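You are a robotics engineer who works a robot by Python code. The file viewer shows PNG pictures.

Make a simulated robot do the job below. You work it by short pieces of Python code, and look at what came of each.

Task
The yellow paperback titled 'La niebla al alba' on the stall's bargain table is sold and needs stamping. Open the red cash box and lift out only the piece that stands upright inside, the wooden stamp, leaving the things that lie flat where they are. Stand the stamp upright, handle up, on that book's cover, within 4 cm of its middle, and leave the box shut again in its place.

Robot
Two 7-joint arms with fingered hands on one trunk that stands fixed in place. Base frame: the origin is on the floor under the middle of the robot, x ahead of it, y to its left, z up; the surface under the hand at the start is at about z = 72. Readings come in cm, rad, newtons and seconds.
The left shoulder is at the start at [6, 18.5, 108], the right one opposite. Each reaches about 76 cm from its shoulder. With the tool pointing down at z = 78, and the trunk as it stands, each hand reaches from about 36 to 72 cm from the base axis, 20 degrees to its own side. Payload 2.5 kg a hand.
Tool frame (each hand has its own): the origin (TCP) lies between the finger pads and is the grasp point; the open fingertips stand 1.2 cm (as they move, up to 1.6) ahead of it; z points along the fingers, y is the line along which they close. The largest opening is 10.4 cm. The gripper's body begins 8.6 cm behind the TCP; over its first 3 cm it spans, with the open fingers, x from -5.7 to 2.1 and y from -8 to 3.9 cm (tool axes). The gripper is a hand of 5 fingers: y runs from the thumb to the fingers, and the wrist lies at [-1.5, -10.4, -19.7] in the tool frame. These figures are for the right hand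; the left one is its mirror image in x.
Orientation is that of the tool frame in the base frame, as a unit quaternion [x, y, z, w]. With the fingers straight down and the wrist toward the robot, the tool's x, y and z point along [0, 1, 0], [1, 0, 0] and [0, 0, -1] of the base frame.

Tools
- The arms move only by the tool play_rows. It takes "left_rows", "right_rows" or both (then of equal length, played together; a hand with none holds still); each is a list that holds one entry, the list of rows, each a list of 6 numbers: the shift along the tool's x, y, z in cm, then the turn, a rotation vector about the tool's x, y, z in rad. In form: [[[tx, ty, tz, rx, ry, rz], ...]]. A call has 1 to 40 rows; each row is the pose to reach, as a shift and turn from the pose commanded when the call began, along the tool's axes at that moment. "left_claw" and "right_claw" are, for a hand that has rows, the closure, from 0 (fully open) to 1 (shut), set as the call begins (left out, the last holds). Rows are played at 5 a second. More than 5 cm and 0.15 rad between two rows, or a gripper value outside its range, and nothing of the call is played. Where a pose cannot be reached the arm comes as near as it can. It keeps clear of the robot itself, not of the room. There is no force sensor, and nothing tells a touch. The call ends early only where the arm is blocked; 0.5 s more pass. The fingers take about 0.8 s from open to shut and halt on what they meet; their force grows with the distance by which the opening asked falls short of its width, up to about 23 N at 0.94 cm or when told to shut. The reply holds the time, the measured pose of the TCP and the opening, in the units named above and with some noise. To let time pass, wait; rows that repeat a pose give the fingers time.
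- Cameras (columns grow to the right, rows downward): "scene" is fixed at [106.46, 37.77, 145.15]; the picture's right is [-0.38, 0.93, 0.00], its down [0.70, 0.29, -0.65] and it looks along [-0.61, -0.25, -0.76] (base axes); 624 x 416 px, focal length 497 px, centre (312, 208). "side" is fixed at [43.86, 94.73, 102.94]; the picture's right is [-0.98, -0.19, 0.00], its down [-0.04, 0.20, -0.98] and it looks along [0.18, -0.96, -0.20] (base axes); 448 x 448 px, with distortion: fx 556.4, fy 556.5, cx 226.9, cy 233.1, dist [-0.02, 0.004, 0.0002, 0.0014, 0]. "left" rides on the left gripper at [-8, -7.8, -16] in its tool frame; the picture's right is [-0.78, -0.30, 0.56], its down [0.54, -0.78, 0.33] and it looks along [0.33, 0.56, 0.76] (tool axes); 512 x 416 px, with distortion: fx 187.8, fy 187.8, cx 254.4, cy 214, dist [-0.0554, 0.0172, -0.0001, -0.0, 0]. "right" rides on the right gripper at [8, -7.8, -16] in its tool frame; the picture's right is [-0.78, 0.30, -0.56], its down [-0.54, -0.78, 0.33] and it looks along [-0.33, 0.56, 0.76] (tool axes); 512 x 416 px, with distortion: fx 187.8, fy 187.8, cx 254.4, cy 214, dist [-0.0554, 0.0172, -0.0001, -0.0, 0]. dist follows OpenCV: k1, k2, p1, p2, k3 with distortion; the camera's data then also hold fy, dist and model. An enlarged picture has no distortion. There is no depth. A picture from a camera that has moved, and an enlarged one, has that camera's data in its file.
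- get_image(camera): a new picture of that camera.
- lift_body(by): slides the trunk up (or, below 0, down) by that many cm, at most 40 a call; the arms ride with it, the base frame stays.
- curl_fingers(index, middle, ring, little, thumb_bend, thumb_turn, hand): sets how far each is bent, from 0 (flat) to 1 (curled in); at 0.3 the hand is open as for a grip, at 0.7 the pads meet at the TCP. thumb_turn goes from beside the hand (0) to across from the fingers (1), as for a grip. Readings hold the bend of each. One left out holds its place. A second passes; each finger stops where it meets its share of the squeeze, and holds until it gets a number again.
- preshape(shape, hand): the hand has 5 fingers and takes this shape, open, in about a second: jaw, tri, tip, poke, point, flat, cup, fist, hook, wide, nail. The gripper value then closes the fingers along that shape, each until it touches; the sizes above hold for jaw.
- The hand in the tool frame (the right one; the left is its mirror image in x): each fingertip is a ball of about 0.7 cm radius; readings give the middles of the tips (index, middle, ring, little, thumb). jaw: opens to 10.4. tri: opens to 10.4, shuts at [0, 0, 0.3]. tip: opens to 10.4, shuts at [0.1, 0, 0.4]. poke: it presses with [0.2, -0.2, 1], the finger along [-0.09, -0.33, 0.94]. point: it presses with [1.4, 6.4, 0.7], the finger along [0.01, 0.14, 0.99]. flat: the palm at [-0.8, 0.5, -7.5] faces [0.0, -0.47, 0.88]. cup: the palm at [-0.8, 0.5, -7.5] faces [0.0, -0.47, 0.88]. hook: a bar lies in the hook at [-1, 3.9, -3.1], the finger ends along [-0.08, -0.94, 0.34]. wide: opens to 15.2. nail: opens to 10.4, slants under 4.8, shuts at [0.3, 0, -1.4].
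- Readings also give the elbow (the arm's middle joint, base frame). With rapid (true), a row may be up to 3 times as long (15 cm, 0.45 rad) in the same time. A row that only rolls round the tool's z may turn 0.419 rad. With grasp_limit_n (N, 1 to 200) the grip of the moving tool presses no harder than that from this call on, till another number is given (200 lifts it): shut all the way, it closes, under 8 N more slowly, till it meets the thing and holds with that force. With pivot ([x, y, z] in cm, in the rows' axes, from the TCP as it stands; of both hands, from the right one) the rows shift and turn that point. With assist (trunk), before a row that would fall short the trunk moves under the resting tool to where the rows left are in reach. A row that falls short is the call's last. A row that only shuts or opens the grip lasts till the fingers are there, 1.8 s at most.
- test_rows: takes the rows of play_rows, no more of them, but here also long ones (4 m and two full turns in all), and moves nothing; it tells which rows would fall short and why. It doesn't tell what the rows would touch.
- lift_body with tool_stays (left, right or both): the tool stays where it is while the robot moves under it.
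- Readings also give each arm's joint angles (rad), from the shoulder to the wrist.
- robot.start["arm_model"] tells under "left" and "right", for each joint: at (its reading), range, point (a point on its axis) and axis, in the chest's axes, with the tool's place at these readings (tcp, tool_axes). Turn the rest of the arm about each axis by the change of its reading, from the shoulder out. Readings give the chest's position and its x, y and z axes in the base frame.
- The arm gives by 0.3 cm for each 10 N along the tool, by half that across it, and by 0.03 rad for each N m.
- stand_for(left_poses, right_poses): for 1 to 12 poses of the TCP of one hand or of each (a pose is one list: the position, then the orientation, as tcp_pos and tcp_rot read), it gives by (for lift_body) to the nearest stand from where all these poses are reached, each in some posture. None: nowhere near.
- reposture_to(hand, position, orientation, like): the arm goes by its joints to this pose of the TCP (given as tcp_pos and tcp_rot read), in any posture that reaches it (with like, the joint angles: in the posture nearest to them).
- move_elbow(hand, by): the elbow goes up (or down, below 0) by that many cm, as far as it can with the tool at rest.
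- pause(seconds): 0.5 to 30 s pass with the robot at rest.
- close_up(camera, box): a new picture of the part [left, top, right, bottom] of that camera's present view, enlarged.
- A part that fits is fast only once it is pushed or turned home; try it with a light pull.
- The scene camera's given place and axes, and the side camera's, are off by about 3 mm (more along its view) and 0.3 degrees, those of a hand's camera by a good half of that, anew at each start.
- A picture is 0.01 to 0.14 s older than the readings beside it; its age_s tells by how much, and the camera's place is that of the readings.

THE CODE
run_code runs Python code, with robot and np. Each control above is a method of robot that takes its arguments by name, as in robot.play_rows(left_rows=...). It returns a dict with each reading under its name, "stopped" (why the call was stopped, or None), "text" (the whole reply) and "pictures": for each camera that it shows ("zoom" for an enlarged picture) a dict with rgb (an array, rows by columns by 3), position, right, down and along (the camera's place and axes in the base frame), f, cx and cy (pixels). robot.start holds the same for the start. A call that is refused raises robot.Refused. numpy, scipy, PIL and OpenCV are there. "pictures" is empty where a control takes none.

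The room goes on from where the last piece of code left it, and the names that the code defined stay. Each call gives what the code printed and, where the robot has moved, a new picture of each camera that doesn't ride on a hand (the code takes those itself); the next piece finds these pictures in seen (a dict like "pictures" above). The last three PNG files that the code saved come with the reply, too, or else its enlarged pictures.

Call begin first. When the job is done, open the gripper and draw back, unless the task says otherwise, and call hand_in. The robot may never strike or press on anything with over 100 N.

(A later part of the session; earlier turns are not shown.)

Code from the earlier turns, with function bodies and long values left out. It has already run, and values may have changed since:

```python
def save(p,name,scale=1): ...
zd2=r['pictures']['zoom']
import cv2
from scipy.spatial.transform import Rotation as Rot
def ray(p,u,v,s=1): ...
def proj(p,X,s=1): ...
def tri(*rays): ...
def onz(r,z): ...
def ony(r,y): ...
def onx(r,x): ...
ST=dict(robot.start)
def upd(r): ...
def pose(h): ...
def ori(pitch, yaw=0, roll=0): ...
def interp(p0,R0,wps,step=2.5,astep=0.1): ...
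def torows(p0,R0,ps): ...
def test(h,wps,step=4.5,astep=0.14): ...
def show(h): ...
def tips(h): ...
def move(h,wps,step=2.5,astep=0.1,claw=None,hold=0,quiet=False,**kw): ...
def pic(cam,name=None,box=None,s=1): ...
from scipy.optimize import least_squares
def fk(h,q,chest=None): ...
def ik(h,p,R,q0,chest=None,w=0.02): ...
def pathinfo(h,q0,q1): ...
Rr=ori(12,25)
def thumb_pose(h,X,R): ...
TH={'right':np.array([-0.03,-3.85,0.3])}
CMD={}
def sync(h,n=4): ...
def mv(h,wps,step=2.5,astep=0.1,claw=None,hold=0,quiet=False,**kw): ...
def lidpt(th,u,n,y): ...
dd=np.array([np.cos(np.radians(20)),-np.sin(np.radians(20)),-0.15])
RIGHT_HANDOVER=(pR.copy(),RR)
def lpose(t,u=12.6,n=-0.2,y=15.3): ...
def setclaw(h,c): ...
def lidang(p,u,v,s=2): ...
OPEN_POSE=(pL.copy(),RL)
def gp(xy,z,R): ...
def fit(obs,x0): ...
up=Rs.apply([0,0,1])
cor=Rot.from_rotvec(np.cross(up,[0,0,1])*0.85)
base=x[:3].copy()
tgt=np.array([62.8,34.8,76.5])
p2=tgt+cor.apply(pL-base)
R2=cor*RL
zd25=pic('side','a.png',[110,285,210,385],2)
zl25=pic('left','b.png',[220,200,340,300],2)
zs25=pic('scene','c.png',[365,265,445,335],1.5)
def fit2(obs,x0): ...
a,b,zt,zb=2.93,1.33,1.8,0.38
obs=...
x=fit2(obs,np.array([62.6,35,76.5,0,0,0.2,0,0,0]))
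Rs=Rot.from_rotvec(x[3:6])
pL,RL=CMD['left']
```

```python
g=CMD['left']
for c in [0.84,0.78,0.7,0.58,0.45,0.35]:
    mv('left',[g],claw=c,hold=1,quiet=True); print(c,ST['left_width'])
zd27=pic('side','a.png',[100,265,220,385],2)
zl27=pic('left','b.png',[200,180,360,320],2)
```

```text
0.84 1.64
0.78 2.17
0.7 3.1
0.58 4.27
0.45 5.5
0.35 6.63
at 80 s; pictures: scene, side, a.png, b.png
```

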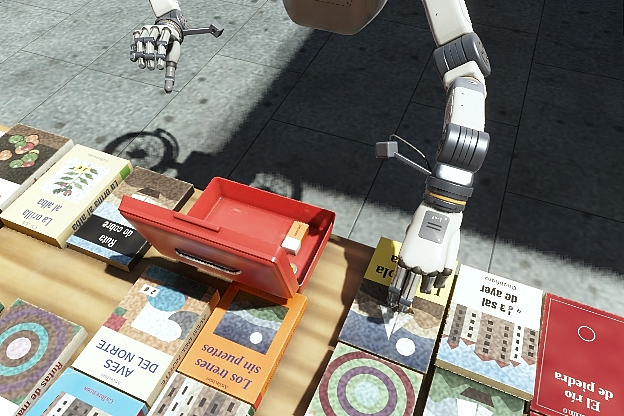

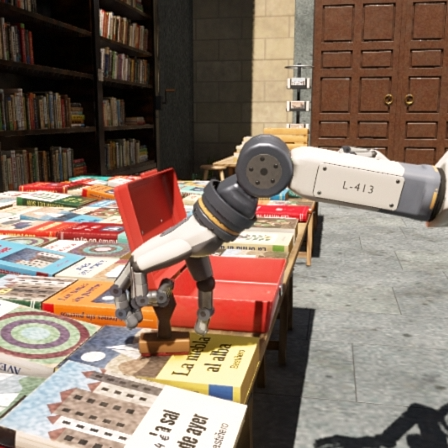

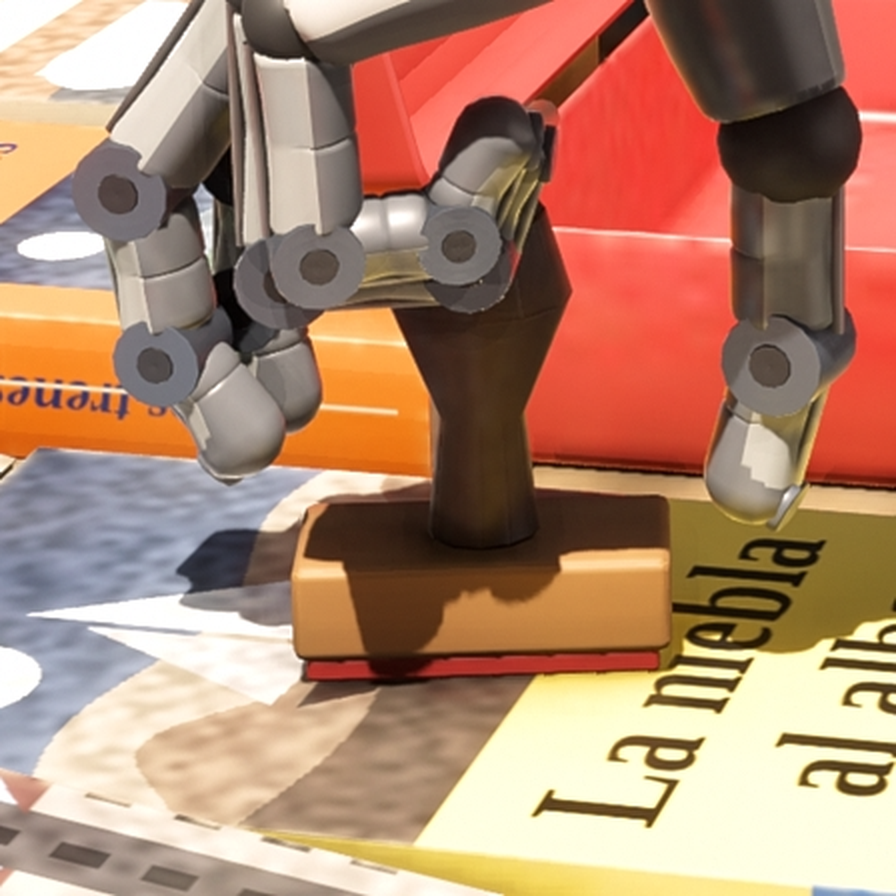

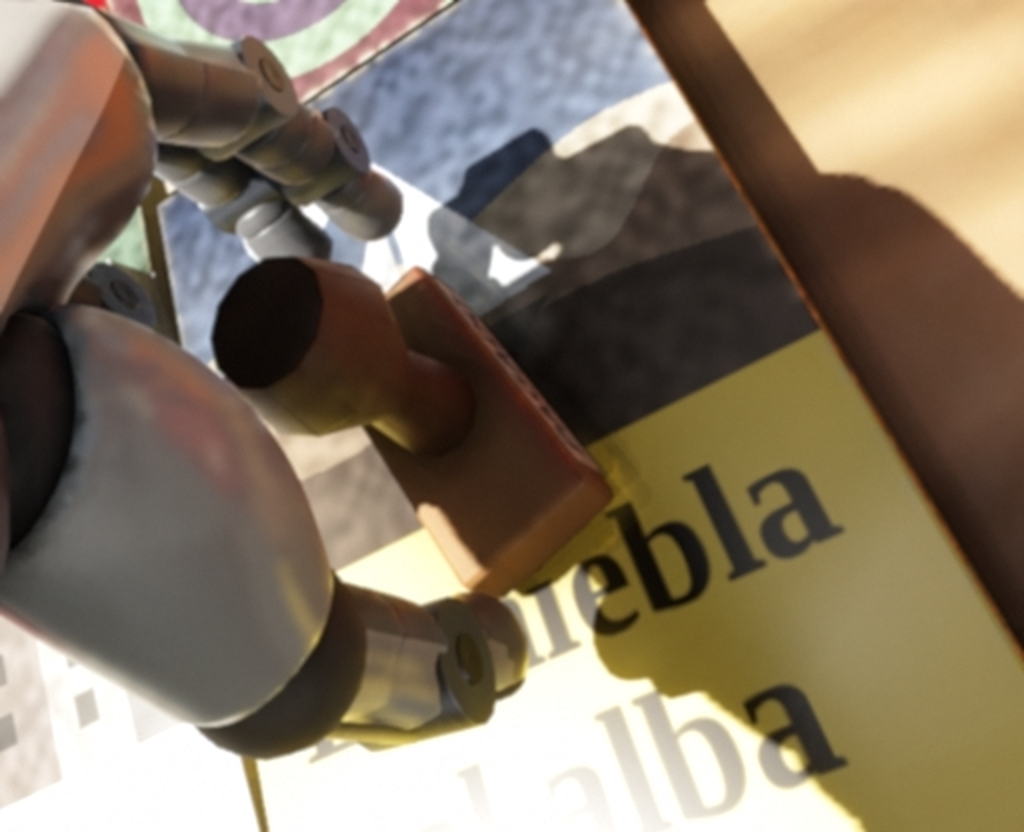

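```python
pL,RL=CMD['left']
mv('left',[(pL+[0,0.5,1],RL),(pL+[0,0.7,7],RL)],step=0.8,quiet=True)
mv('left',[(np.array([61,33,94]),ori(82,0)),(np.array([62,22,101]),ori(72,-3))],step=2)
upd(robot.preshape(shape='jaw',hand='left'))
pO,RO=OPEN_POSE
mv('left',[(pO+[-2,0,9.5],RO)],step=2,claw=0.25,grasp_limit_n=7)
zd28=pic('side','a.png',[80,130,300,380],2)
zs28=pic('scene','b.png',[325,225,475,385],1.5)
```

```text
left t 85.0 tcp [ 61.89  22.02 101.19] z [ 0.31 -0.02 -0.95] y [ 0.95 -0.05  0.31] w 6.63 q [1.122, 0.543, -0.433, 1.506, 0.606, -1.44, 0.298] elbow [28.14, 31.59, 99.4]
   tips [[65.79, 20.99, 102.05], [65.81, 22.75, 102.04], [59.69, 24.67, 106.22], [59.41, 25.79, 106.85], [57.99, 22.29, 99.57]]
   err [-0.11  0.02  0.19] ang 0.003
left t 87.8 tcp [72.11 15.21 99.89] z [ 0.34 -0.02 -0.94] y [ 0.94 -0.05  0.34] w 7.86 q [1.367, 0.202, -0.553, 0.822, 0.459, -1.07, 0.218] elbow [32.68, 22.67, 104.27]
   tips [[76.59, 14.37, 101.12], [76.65, 16.12, 101.01], [76.69, 17.64, 101.56], [76.42, 19.26, 102.87], [67.79, 15.52, 98.03]]
   err [-0.26  0.05  0.12] ang 0.005
at 88 s; pictures: scene, side, a.png, b.png
```

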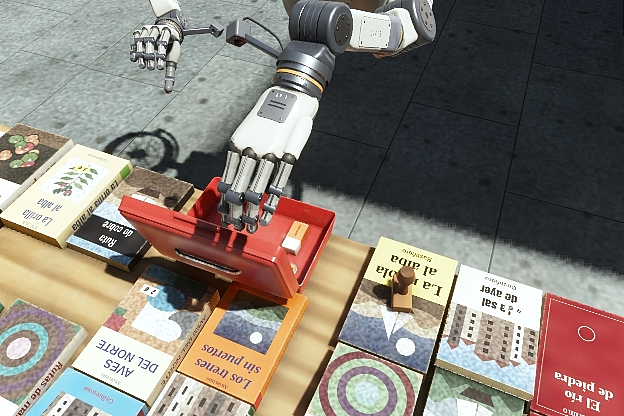

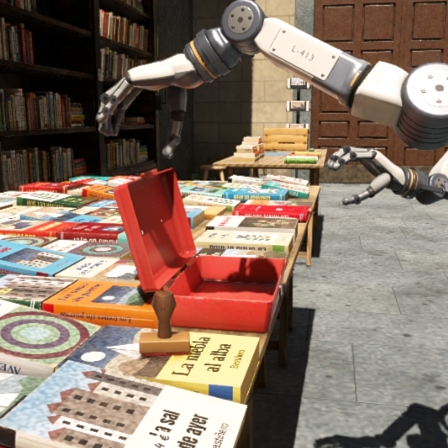

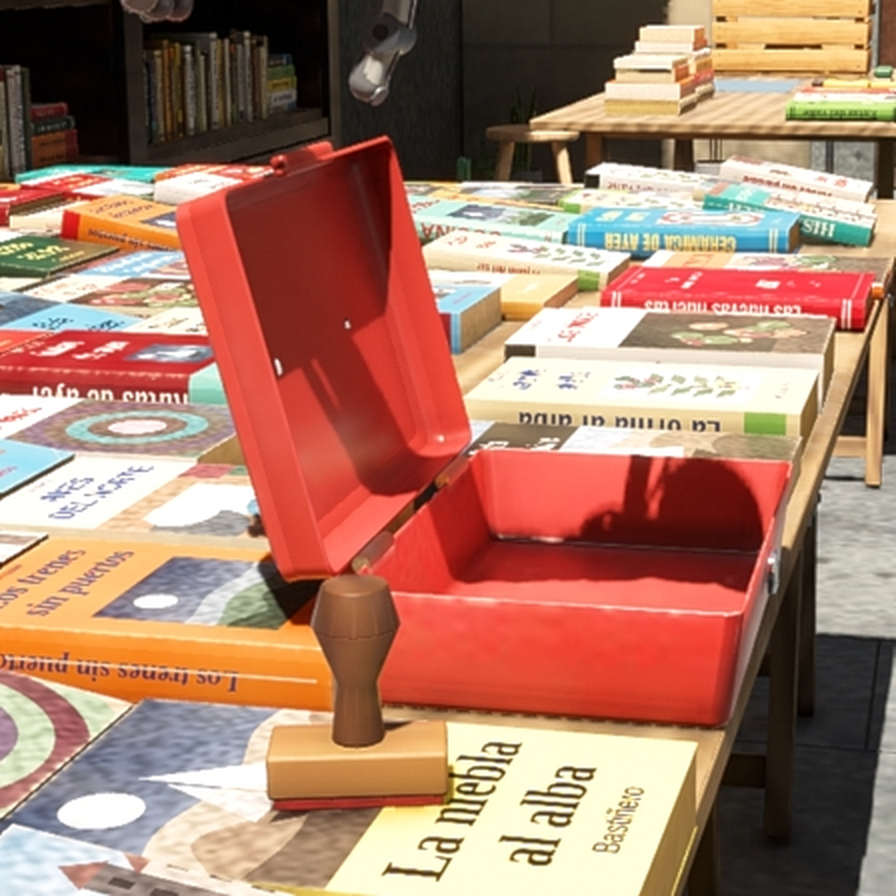

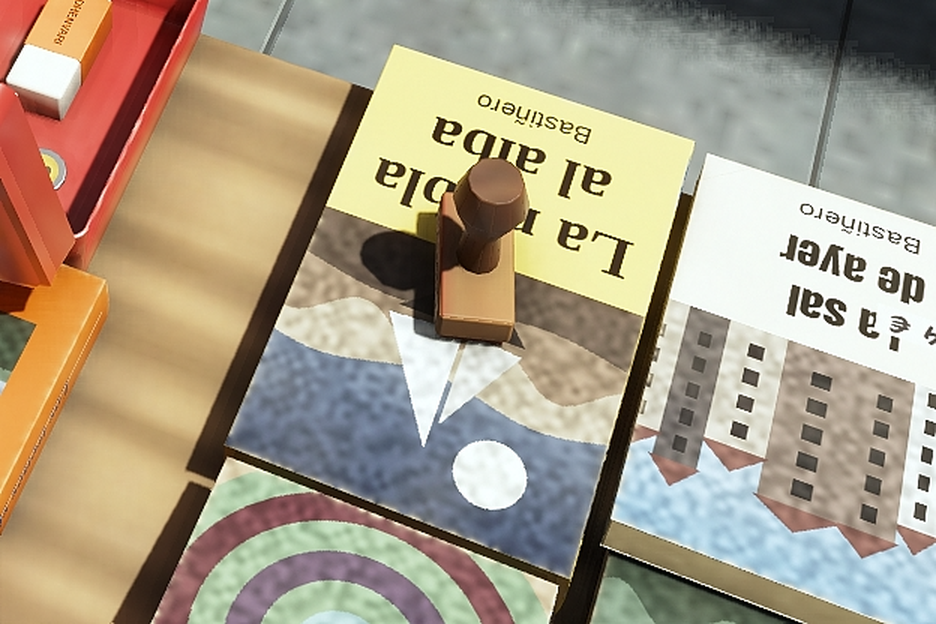

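```python
mv('left',[(pO+[-1.2,0,4],RO),(pO+[-0.7,0,0.2],RO)],step=1.0,quiet=True)
mv('left',[(pO+[-0.3,0,0],RO)],claw=0.45,hold=2,quiet=True)
mv('left',[(pO+[-0.1,0,0],RO)],claw=0.56,hold=1,quiet=True)
mv('left',[(pO,RO)],claw=0.65,hold=2)
zd29=pic('side','a.png',[80,130,300,340],2)
```

```text
left t 93.2 tcp [74.18 15.11 90.39] z [ 0.35 -0.02 -0.94] y [ 0.94 -0.05  0.35] w 3.7 q [1.264, 0.145, -0.56, 0.614, 0.431, -0.791, 0.185] elbow [31.91, 21.24, 101.47]
   tips [[76.62, 14.3, 90.88], [76.7, 16.13, 90.84], [76.72, 17.67, 91.31], [76.6, 19.26, 92.51], [71.76, 15.22, 89.15]]
   err [-0.19 -0.05  0.12] ang 0.004
at 93 s; pictures: scene, side, a.png
```

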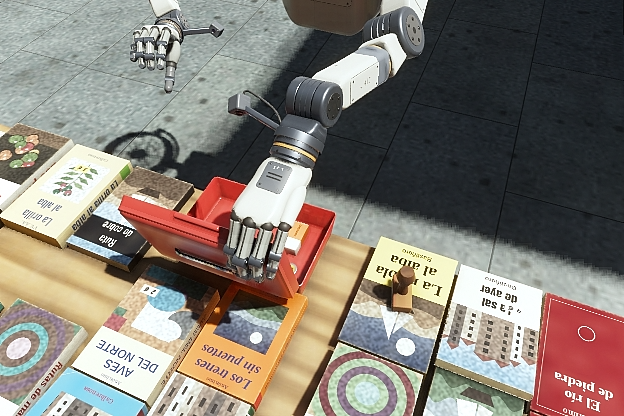

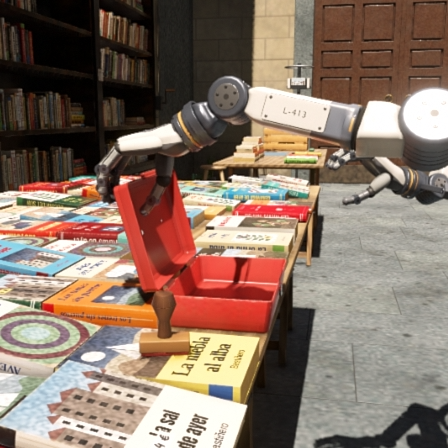

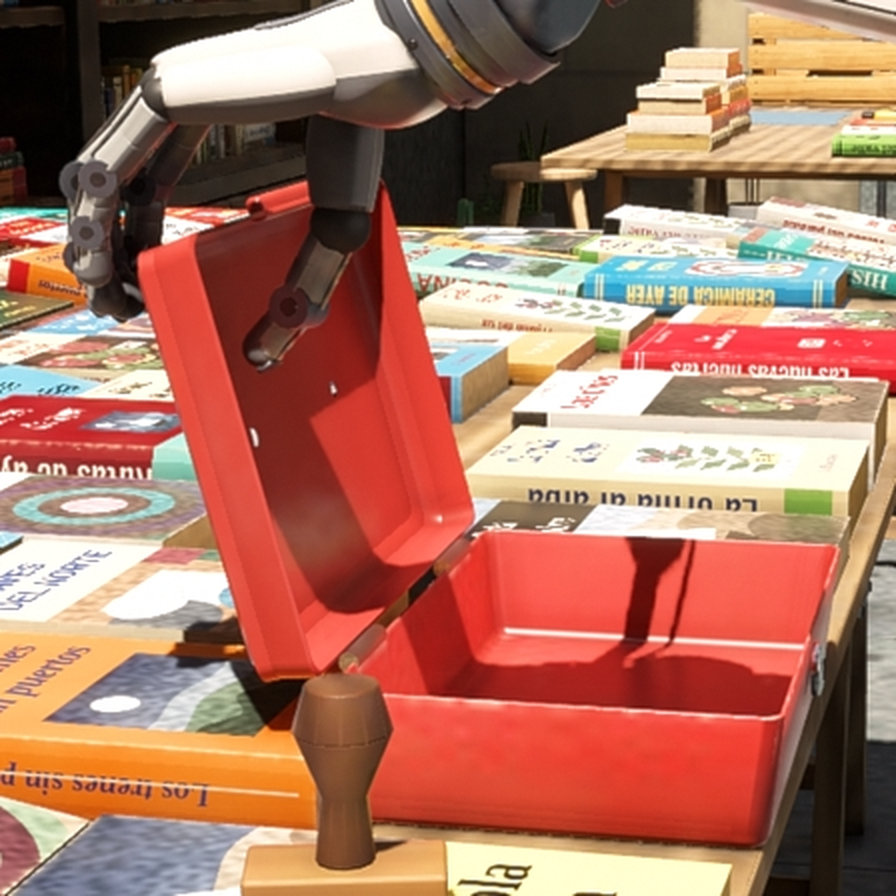

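```python
setclaw('left',0.65)
path=[lpose(t,12.3,0.2) for t in (105,103)]+[lpose(t,12.7-(t-93)*0.05,0.2) for t in (101,99,97,95)]+[lpose(t,12.7,0.2) for t in range(93,70,-2)]
mv('left',path,step=0.8,hold=1)
zd30=pic('side','a.png',[100,130,320,340],2)
mv('left',[lpose(t,12.7,0.0) for t in (69,67,65,63,61)],step=0.8,hold=2)
zd31=pic('side','b.png',[100,130,320,340],2)
```

```text
left t 97.3 tcp [66.07 15.07 91.2 ] z [ 0.55 -0.08 -0.83] y [ 0.82 -0.12  0.55] w 3.66 q [0.789, 0.436, -0.501, 1.506, 0.323, -0.852, 0.391] elbow [24.96, 28.89, 91.65]
   tips [[68.25, 14.07, 92.25], [68.5, 15.89, 92.2], [68.56, 17.44, 92.63], [68.31, 19.07, 93.75], [64.13, 15.37, 89.62]]
   err [-0.23  0.06  0.07] ang 0.004
left t 98.8 tcp [63.71 14.87 90.53] z [ 0.62 -0.11 -0.77] y [ 0.76 -0.13  0.63] w 3.67 q [0.627, 0.478, -0.454, 1.658, 0.241, -0.745, 0.44] elbow [21.86, 29.92, 89.52]
   tips [[65.84, 13.82, 91.85], [66.05, 15.65, 91.75], [66.1, 17.2, 92.17], [65.79, 18.86, 93.23], [61.94, 15.19, 88.76]]
   err [-0.19 -0.13  0.17] ang 0.003
at 99 s; pictures: scene, side, a.png, b.png
```

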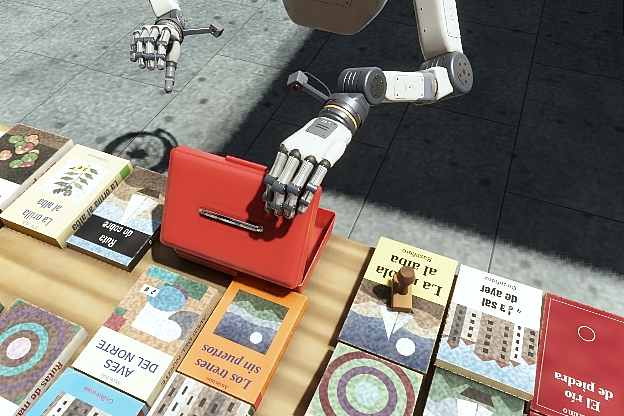

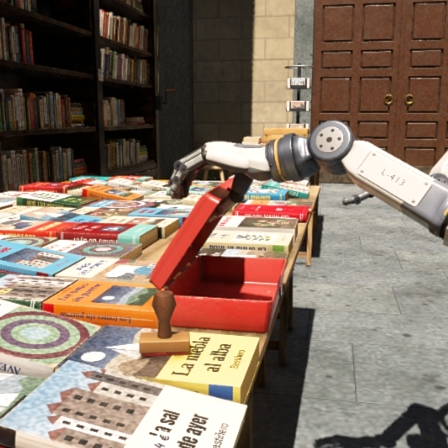

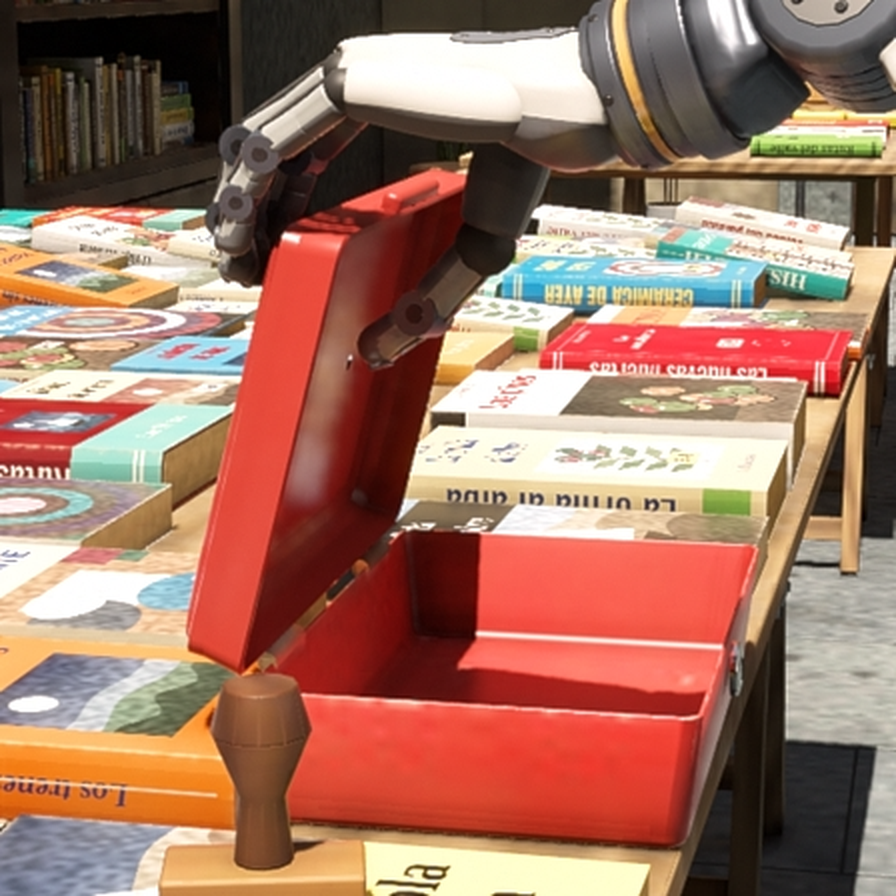

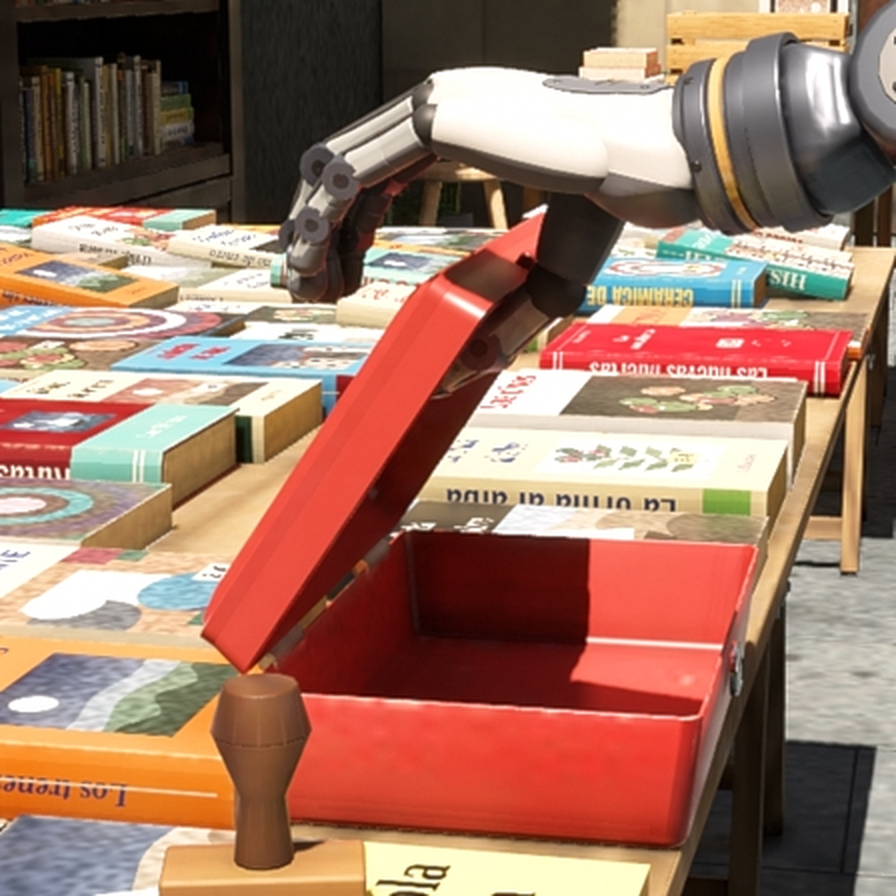

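```python
for c,t in [(0.6,59),(0.55,57),(0.5,55),(0.45,53),(0.4,51)]:
    setclaw('left',c); mv('left',[lpose(t,12.7,-0.1)],step=0.6,claw=c,quiet=True)
H=np.array([68.03,77.36]); TH['left']=np.array([0.03,-3.85,0.3])
mv('left',[lpose(t) for t in (49,46,43,40,37,34,31,28)],step=1.0)
pH,RH=RIGHT_HANDOVER
mv('right',[(pH+[-9,-12,2],RH),(pH+[-4,-2,0.3],RH),(pH+[-1.5,0,0],RH)],step=2)
zl32=pic('left','a.png',[180,130,460,380],2)
zr32=pic('right','b.png',[130,190,330,350],2)
zd32=pic('side','c.png',[170,170,360,330],2)
```

```text
left t 103.9 tcp [57.88 14.84 86.59] z [ 0.85 -0.31 -0.42] y [ 0.39 -0.14  0.91] w 6.12 q [0.18, 0.473, -0.293, 1.639, 0.096, 0.126, 0.417] elbow [11.88, 30.06, 84.36]
   tips [[59.4, 13.68, 89.92], [60.14, 15.27, 89.81], [60.36, 16.81, 90.13], [59.89, 18.54, 90.82], [56.48, 15.36, 82.99]]
   err [-0.18  0.03 -0.13] ang 0.005
right t 107.3 tcp [51.75  5.65 87.16] z [ 0.84  0.39 -0.38] y [0.35 0.16 0.92] w 6.08 q [0.433, 0.377, -1.038, 1.738, -1.354, -0.606, 1.824] elbow [17.73, -26.7, 84.89]
   tips [[53.13, 6.94, 90.5], [53.79, 5.47, 90.48], [54.23, 3.91, 90.74], [54.02, 2.03, 91.31], [50.7, 5.11, 83.38]]
   err [ 0.15  0.12 -0.04] ang 0.003
at 107 s; pictures: scene, side, a.png, b.png, c.png
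```

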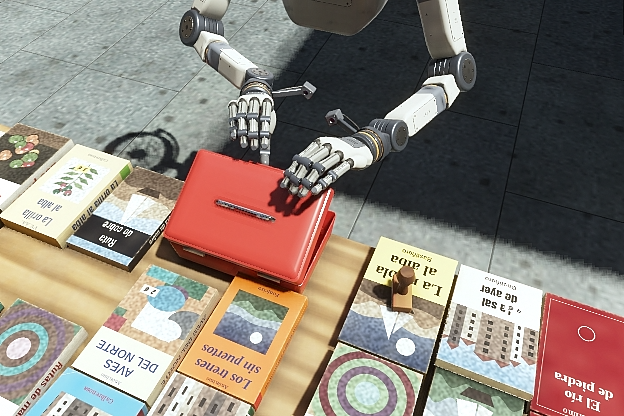

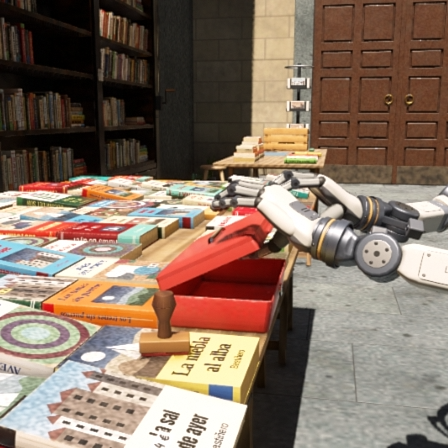

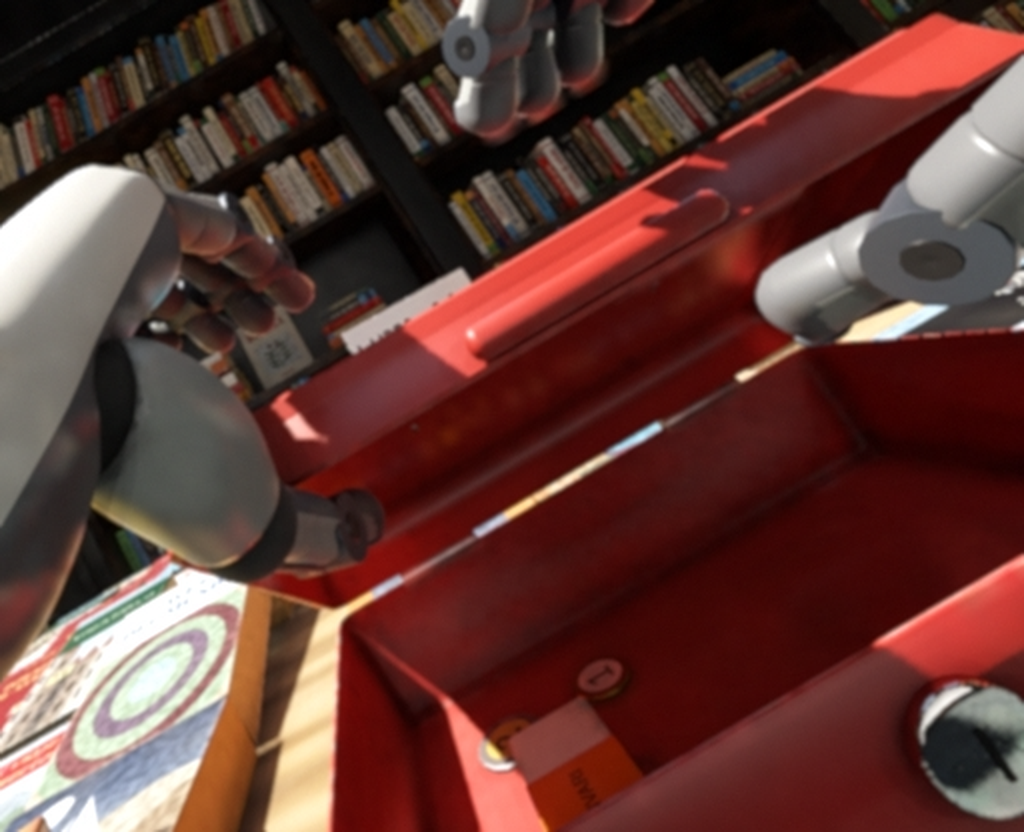

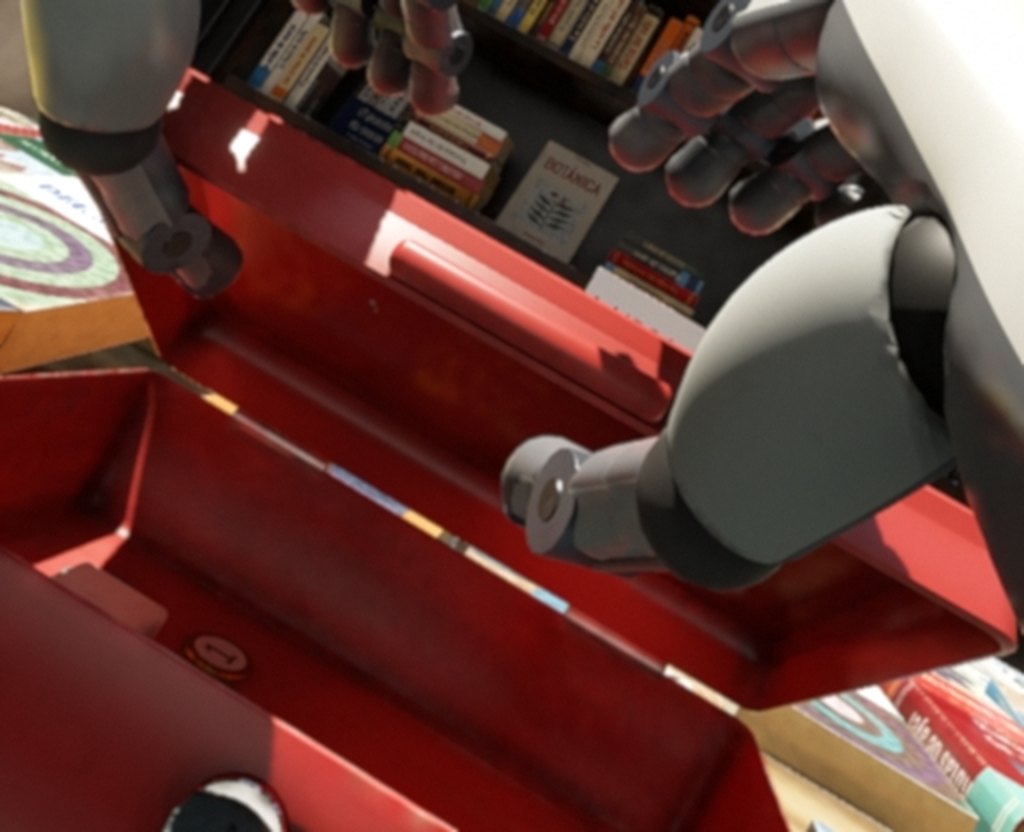

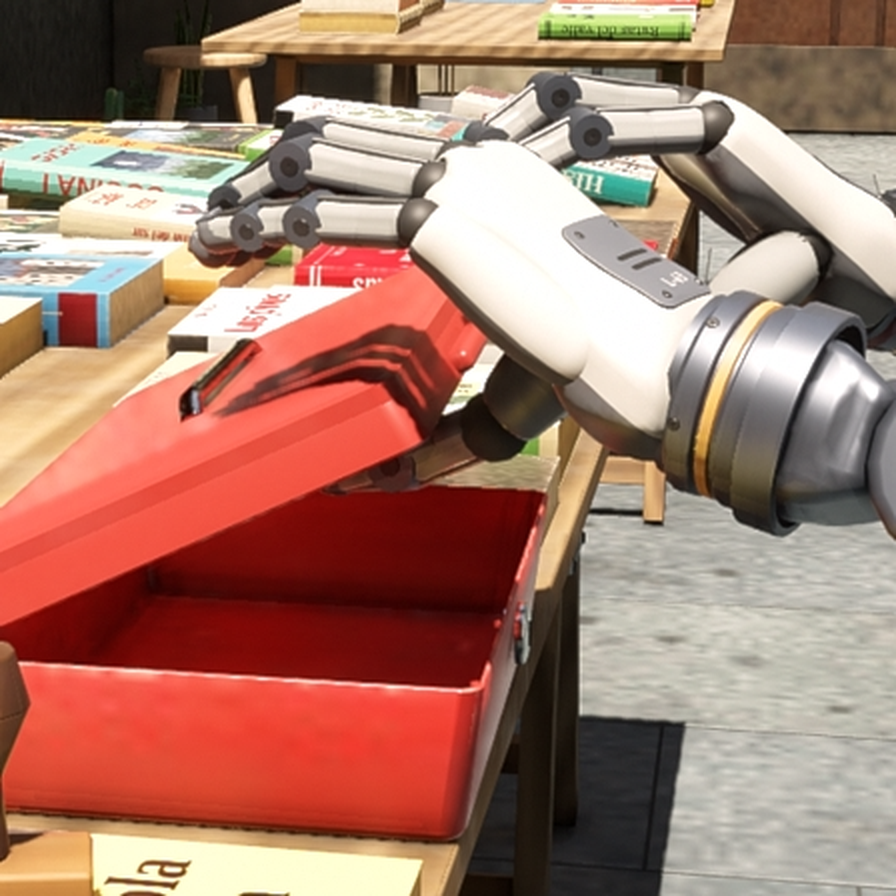

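```python
mv('right',[(pH+[0.03,0,0],RH)],step=0.5,hold=1)
mv('left',[thumb_pose('left',lidpt(t,12.6,n,15.3),ori(20+(t-22)*0.8,-20)) for t,n in [(26,-0.2),(24,-0.2),(22,-0.3),(22,-0.8),(22,-1.3)]],step=0.3,hold=1)
zl33=pic('left','a.png',[180,130,460,380],2)
zd33=pic('side','b.png',[170,170,360,330],2)
```

```text
right t 108.8 tcp [53.2   5.5  87.12] z [ 0.83  0.39 -0.39] y [0.35 0.16 0.92] w 6.08 q [0.464, 0.361, -1.026, 1.682, -1.365, -0.579, 1.862] elbow [18.51, -26.32, 85.16]
   tips [[54.59, 6.79, 90.45], [55.25, 5.32, 90.43], [55.69, 3.76, 90.69], [55.48, 1.88, 91.26], [52.14, 4.96, 83.35]]
   err [ 0.07 -0.03 -0.08] ang 0.006
left t 111.1 tcp [56.71 14.88 84.57] z [ 0.88 -0.32 -0.35] y [ 0.33 -0.12  0.94] w 6.2 q [0.122, 0.421, -0.265, 1.553, 0.079, 0.318, 0.377] elbow [11.06, 28.98, 83.61]
   tips [[57.98, 13.81, 88.03], [58.74, 15.39, 87.93], [58.94, 16.94, 88.22], [58.44, 18.69, 88.82], [55.69, 15.2, 80.81]]
   err [-0.11 -0.04 -0.03] ang 0.008
at 111 s; pictures: scene, side, a.png, b.png
```

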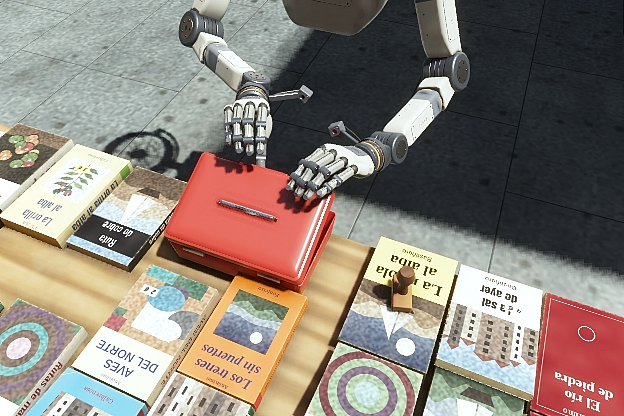

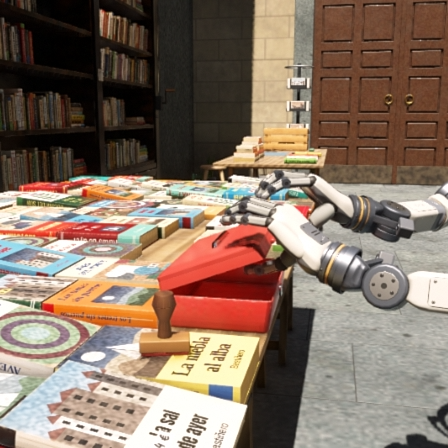

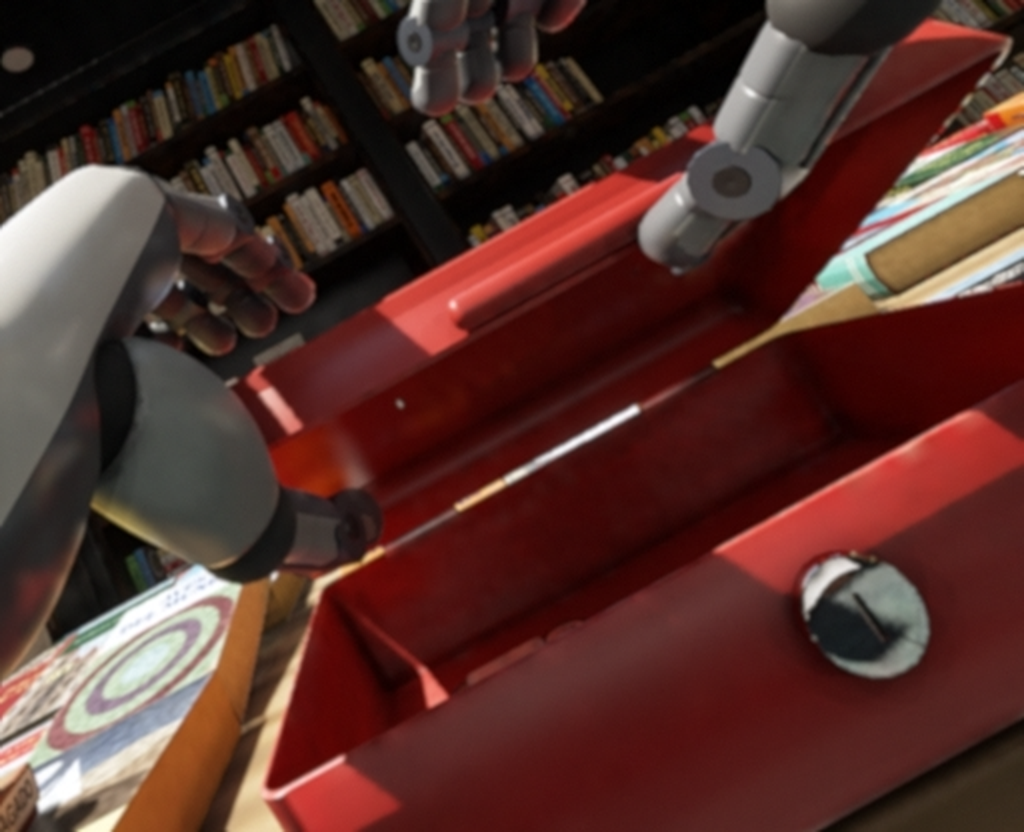

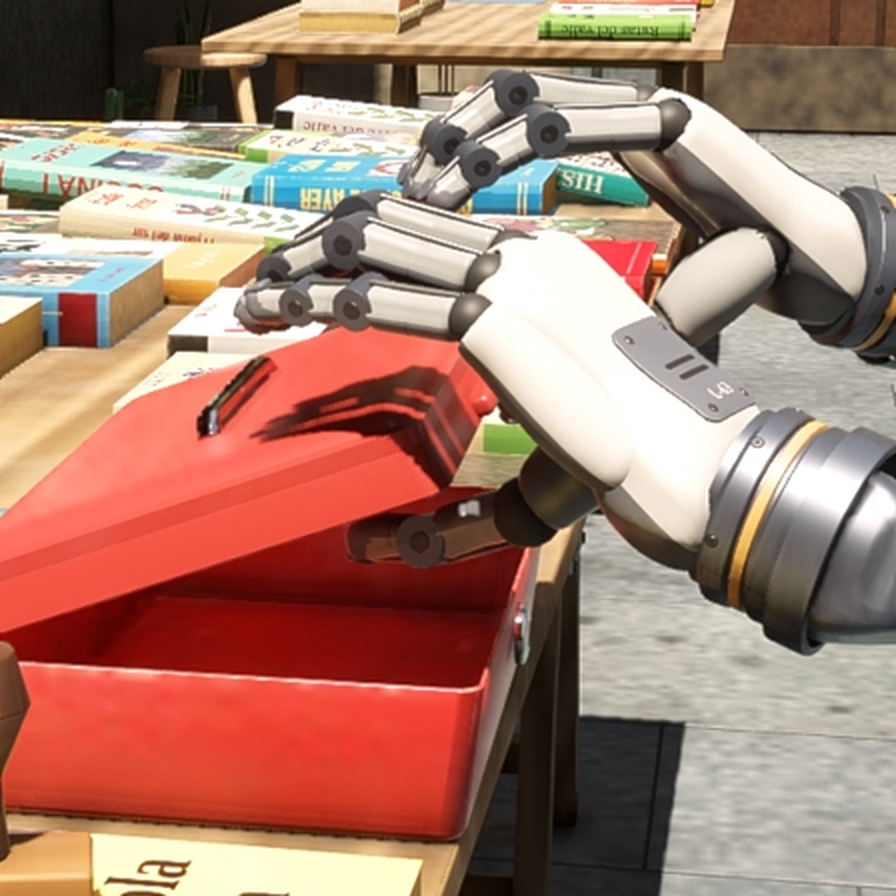

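```python
pL,RL=CMD['left']
mv('left',[(pL-7.5*dd,RL)],step=1.2,quiet=True)
mv('left',[(np.array([45,26,91]),ori(30,-15))],step=2)
mv('right',[thumb_pose('right',lidpt(t,17.15,-0.28,5.0),ori(12+0.7*(t-7),25)) for t in np.arange(20.5,6.9,-1.5)]+[thumb_pose('right',lidpt(t,17.2,-0.28,5.0),Rr) for t in (6,5,4,3)],step=0.8)
zd34=pic('side','a.png',[245,235,325,315],2)
```

```text
left t 114.6 tcp [44.87 25.86 91.02] z [ 0.84 -0.22 -0.5 ] y [ 0.49 -0.13  0.86] w 6.2 q [-0.538, 0.787, 0.291, 2.18, 0.278, 0.033, 0.546] elbow [-1.98, 37.88, 90.8]
   tips [[46.78, 24.75, 94.17], [47.37, 26.4, 94.04], [47.49, 27.95, 94.39], [46.94, 29.61, 95.17], [43.22, 26.26, 87.49]]
   err [-0.13 -0.14  0.02] ang 0.004
right t 117.7 tcp [51.3   5.11 81.76] z [ 0.89  0.42 -0.21] y [0.19 0.08 0.98] w 6.11 q [0.468, 0.318, -1.225, 1.349, -1.915, -0.918, 2.447] elbow [18.57, -25.3, 84.94]
   tips [[52.1, 6.12, 85.37], [52.76, 4.65, 85.35], [53.15, 3.07, 85.55], [52.86, 1.16, 85.93], [50.86, 4.9, 77.9]]
   err [ 0.01 -0.13 -0.05] ang 0.004
at 118 s; pictures: scene, side, a.png
```

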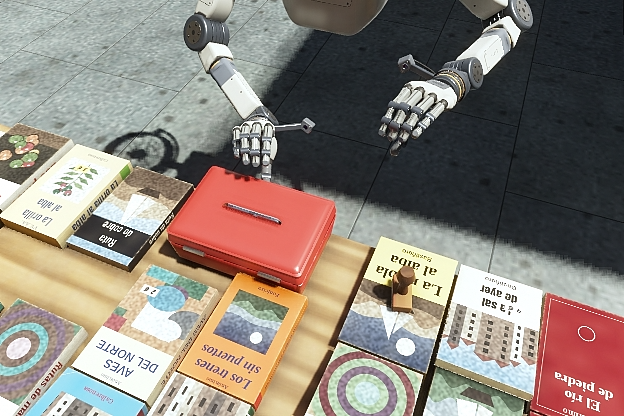

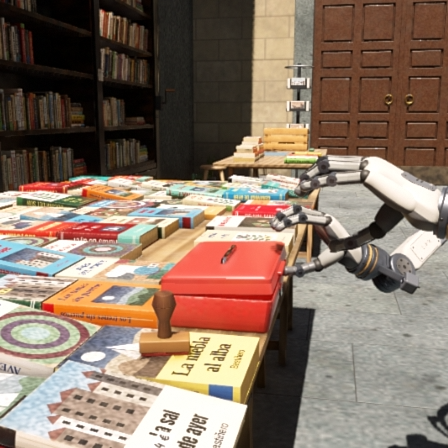

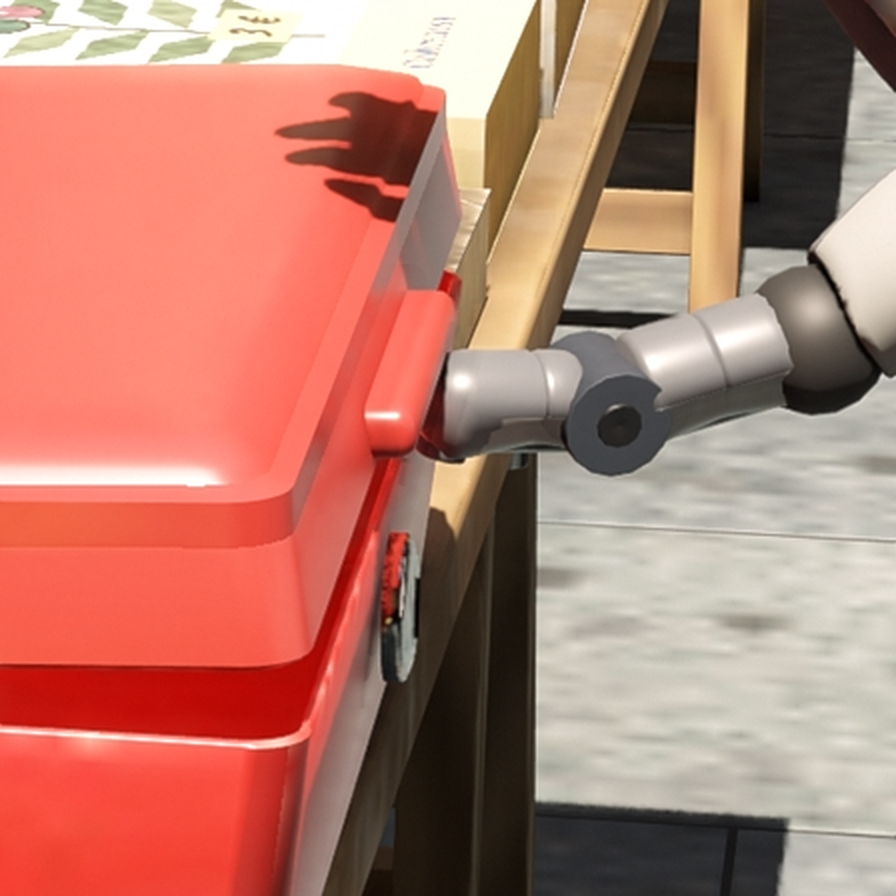

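```python
mv('right',[thumb_pose('right',lidpt(t,17.27,-0.28,5.0),Rr) for t in (2.2,1.4,0.7,0)]+[thumb_pose('right',[50.65,5.0,76.7],Rr)],step=0.5,hold=1,quiet=True)
mv('right',[thumb_pose('right',[49.5,5.0,76.6],Rr),thumb_pose('right',[44,3,77],Rr)],step=1.2,quiet=True)
mv('right',[(np.array([40,-10,90]),ori(22,22))],step=2,claw=0.0)
mv('left',[(np.array([41,30,94]),ori(35,-10))],step=2,claw=0.0)
upd(robot.pause(seconds=2))
f1=pic('side','a.png',[240,240,315,315],2)
f2=pic('scene','b.png',[150,150,480,385],2)
f3=pic('side','c.png',[110,230,310,400],2)
g0=zd2['rgb'].astype(float).mean(2);g1=f1['rgb'].astype(float).mean(2)
print('shift of box front vs start (zoom px)',cv2.phaseCorrelate(g0[150:,:270],g1[150:,:270]))
```

```text
right t 123.2 tcp [ 40.12 -10.08  89.94] z [ 0.86  0.35 -0.38] y [0.35 0.14 0.93] w 9.62 q [0.113, 1.119, -1.025, 2.327, -1.499, -0.894, 2.1] elbow [8.6, -42.14, 94.72]
   tips [[42.12, -8.62, 95.21], [42.99, -10.17, 95.2], [43.31, -11.85, 95.43], [42.14, -13.82, 95.53], [38.11, -10.81, 84.39]]
   err [ 0.12 -0.08 -0.06] ang 0.007
left t 124.6 tcp [40.9  29.83 93.87] z [ 0.81 -0.14 -0.57] y [ 0.56 -0.1   0.82] w 10.32 q [-0.869, 0.819, 0.667, 2.349, 0.374, -0.07, 0.632] elbow [-6.53, 39.08, 95.29]
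   tips [[44.24, 28.63, 98.48], [44.75, 30.32, 98.44], [44.74, 31.97, 98.79], [43.29, 33.77, 99.39], [37.71, 30.37, 88.93]]
   err [-0.1  -0.17 -0.13] ang 0.001
shift of box front vs start (zoom px) ((-1.5977207884390623, 0.5362199459364376), 0.850014230057309)
at 128 s; pictures: scene, side, a.png, b.png, c.png
```

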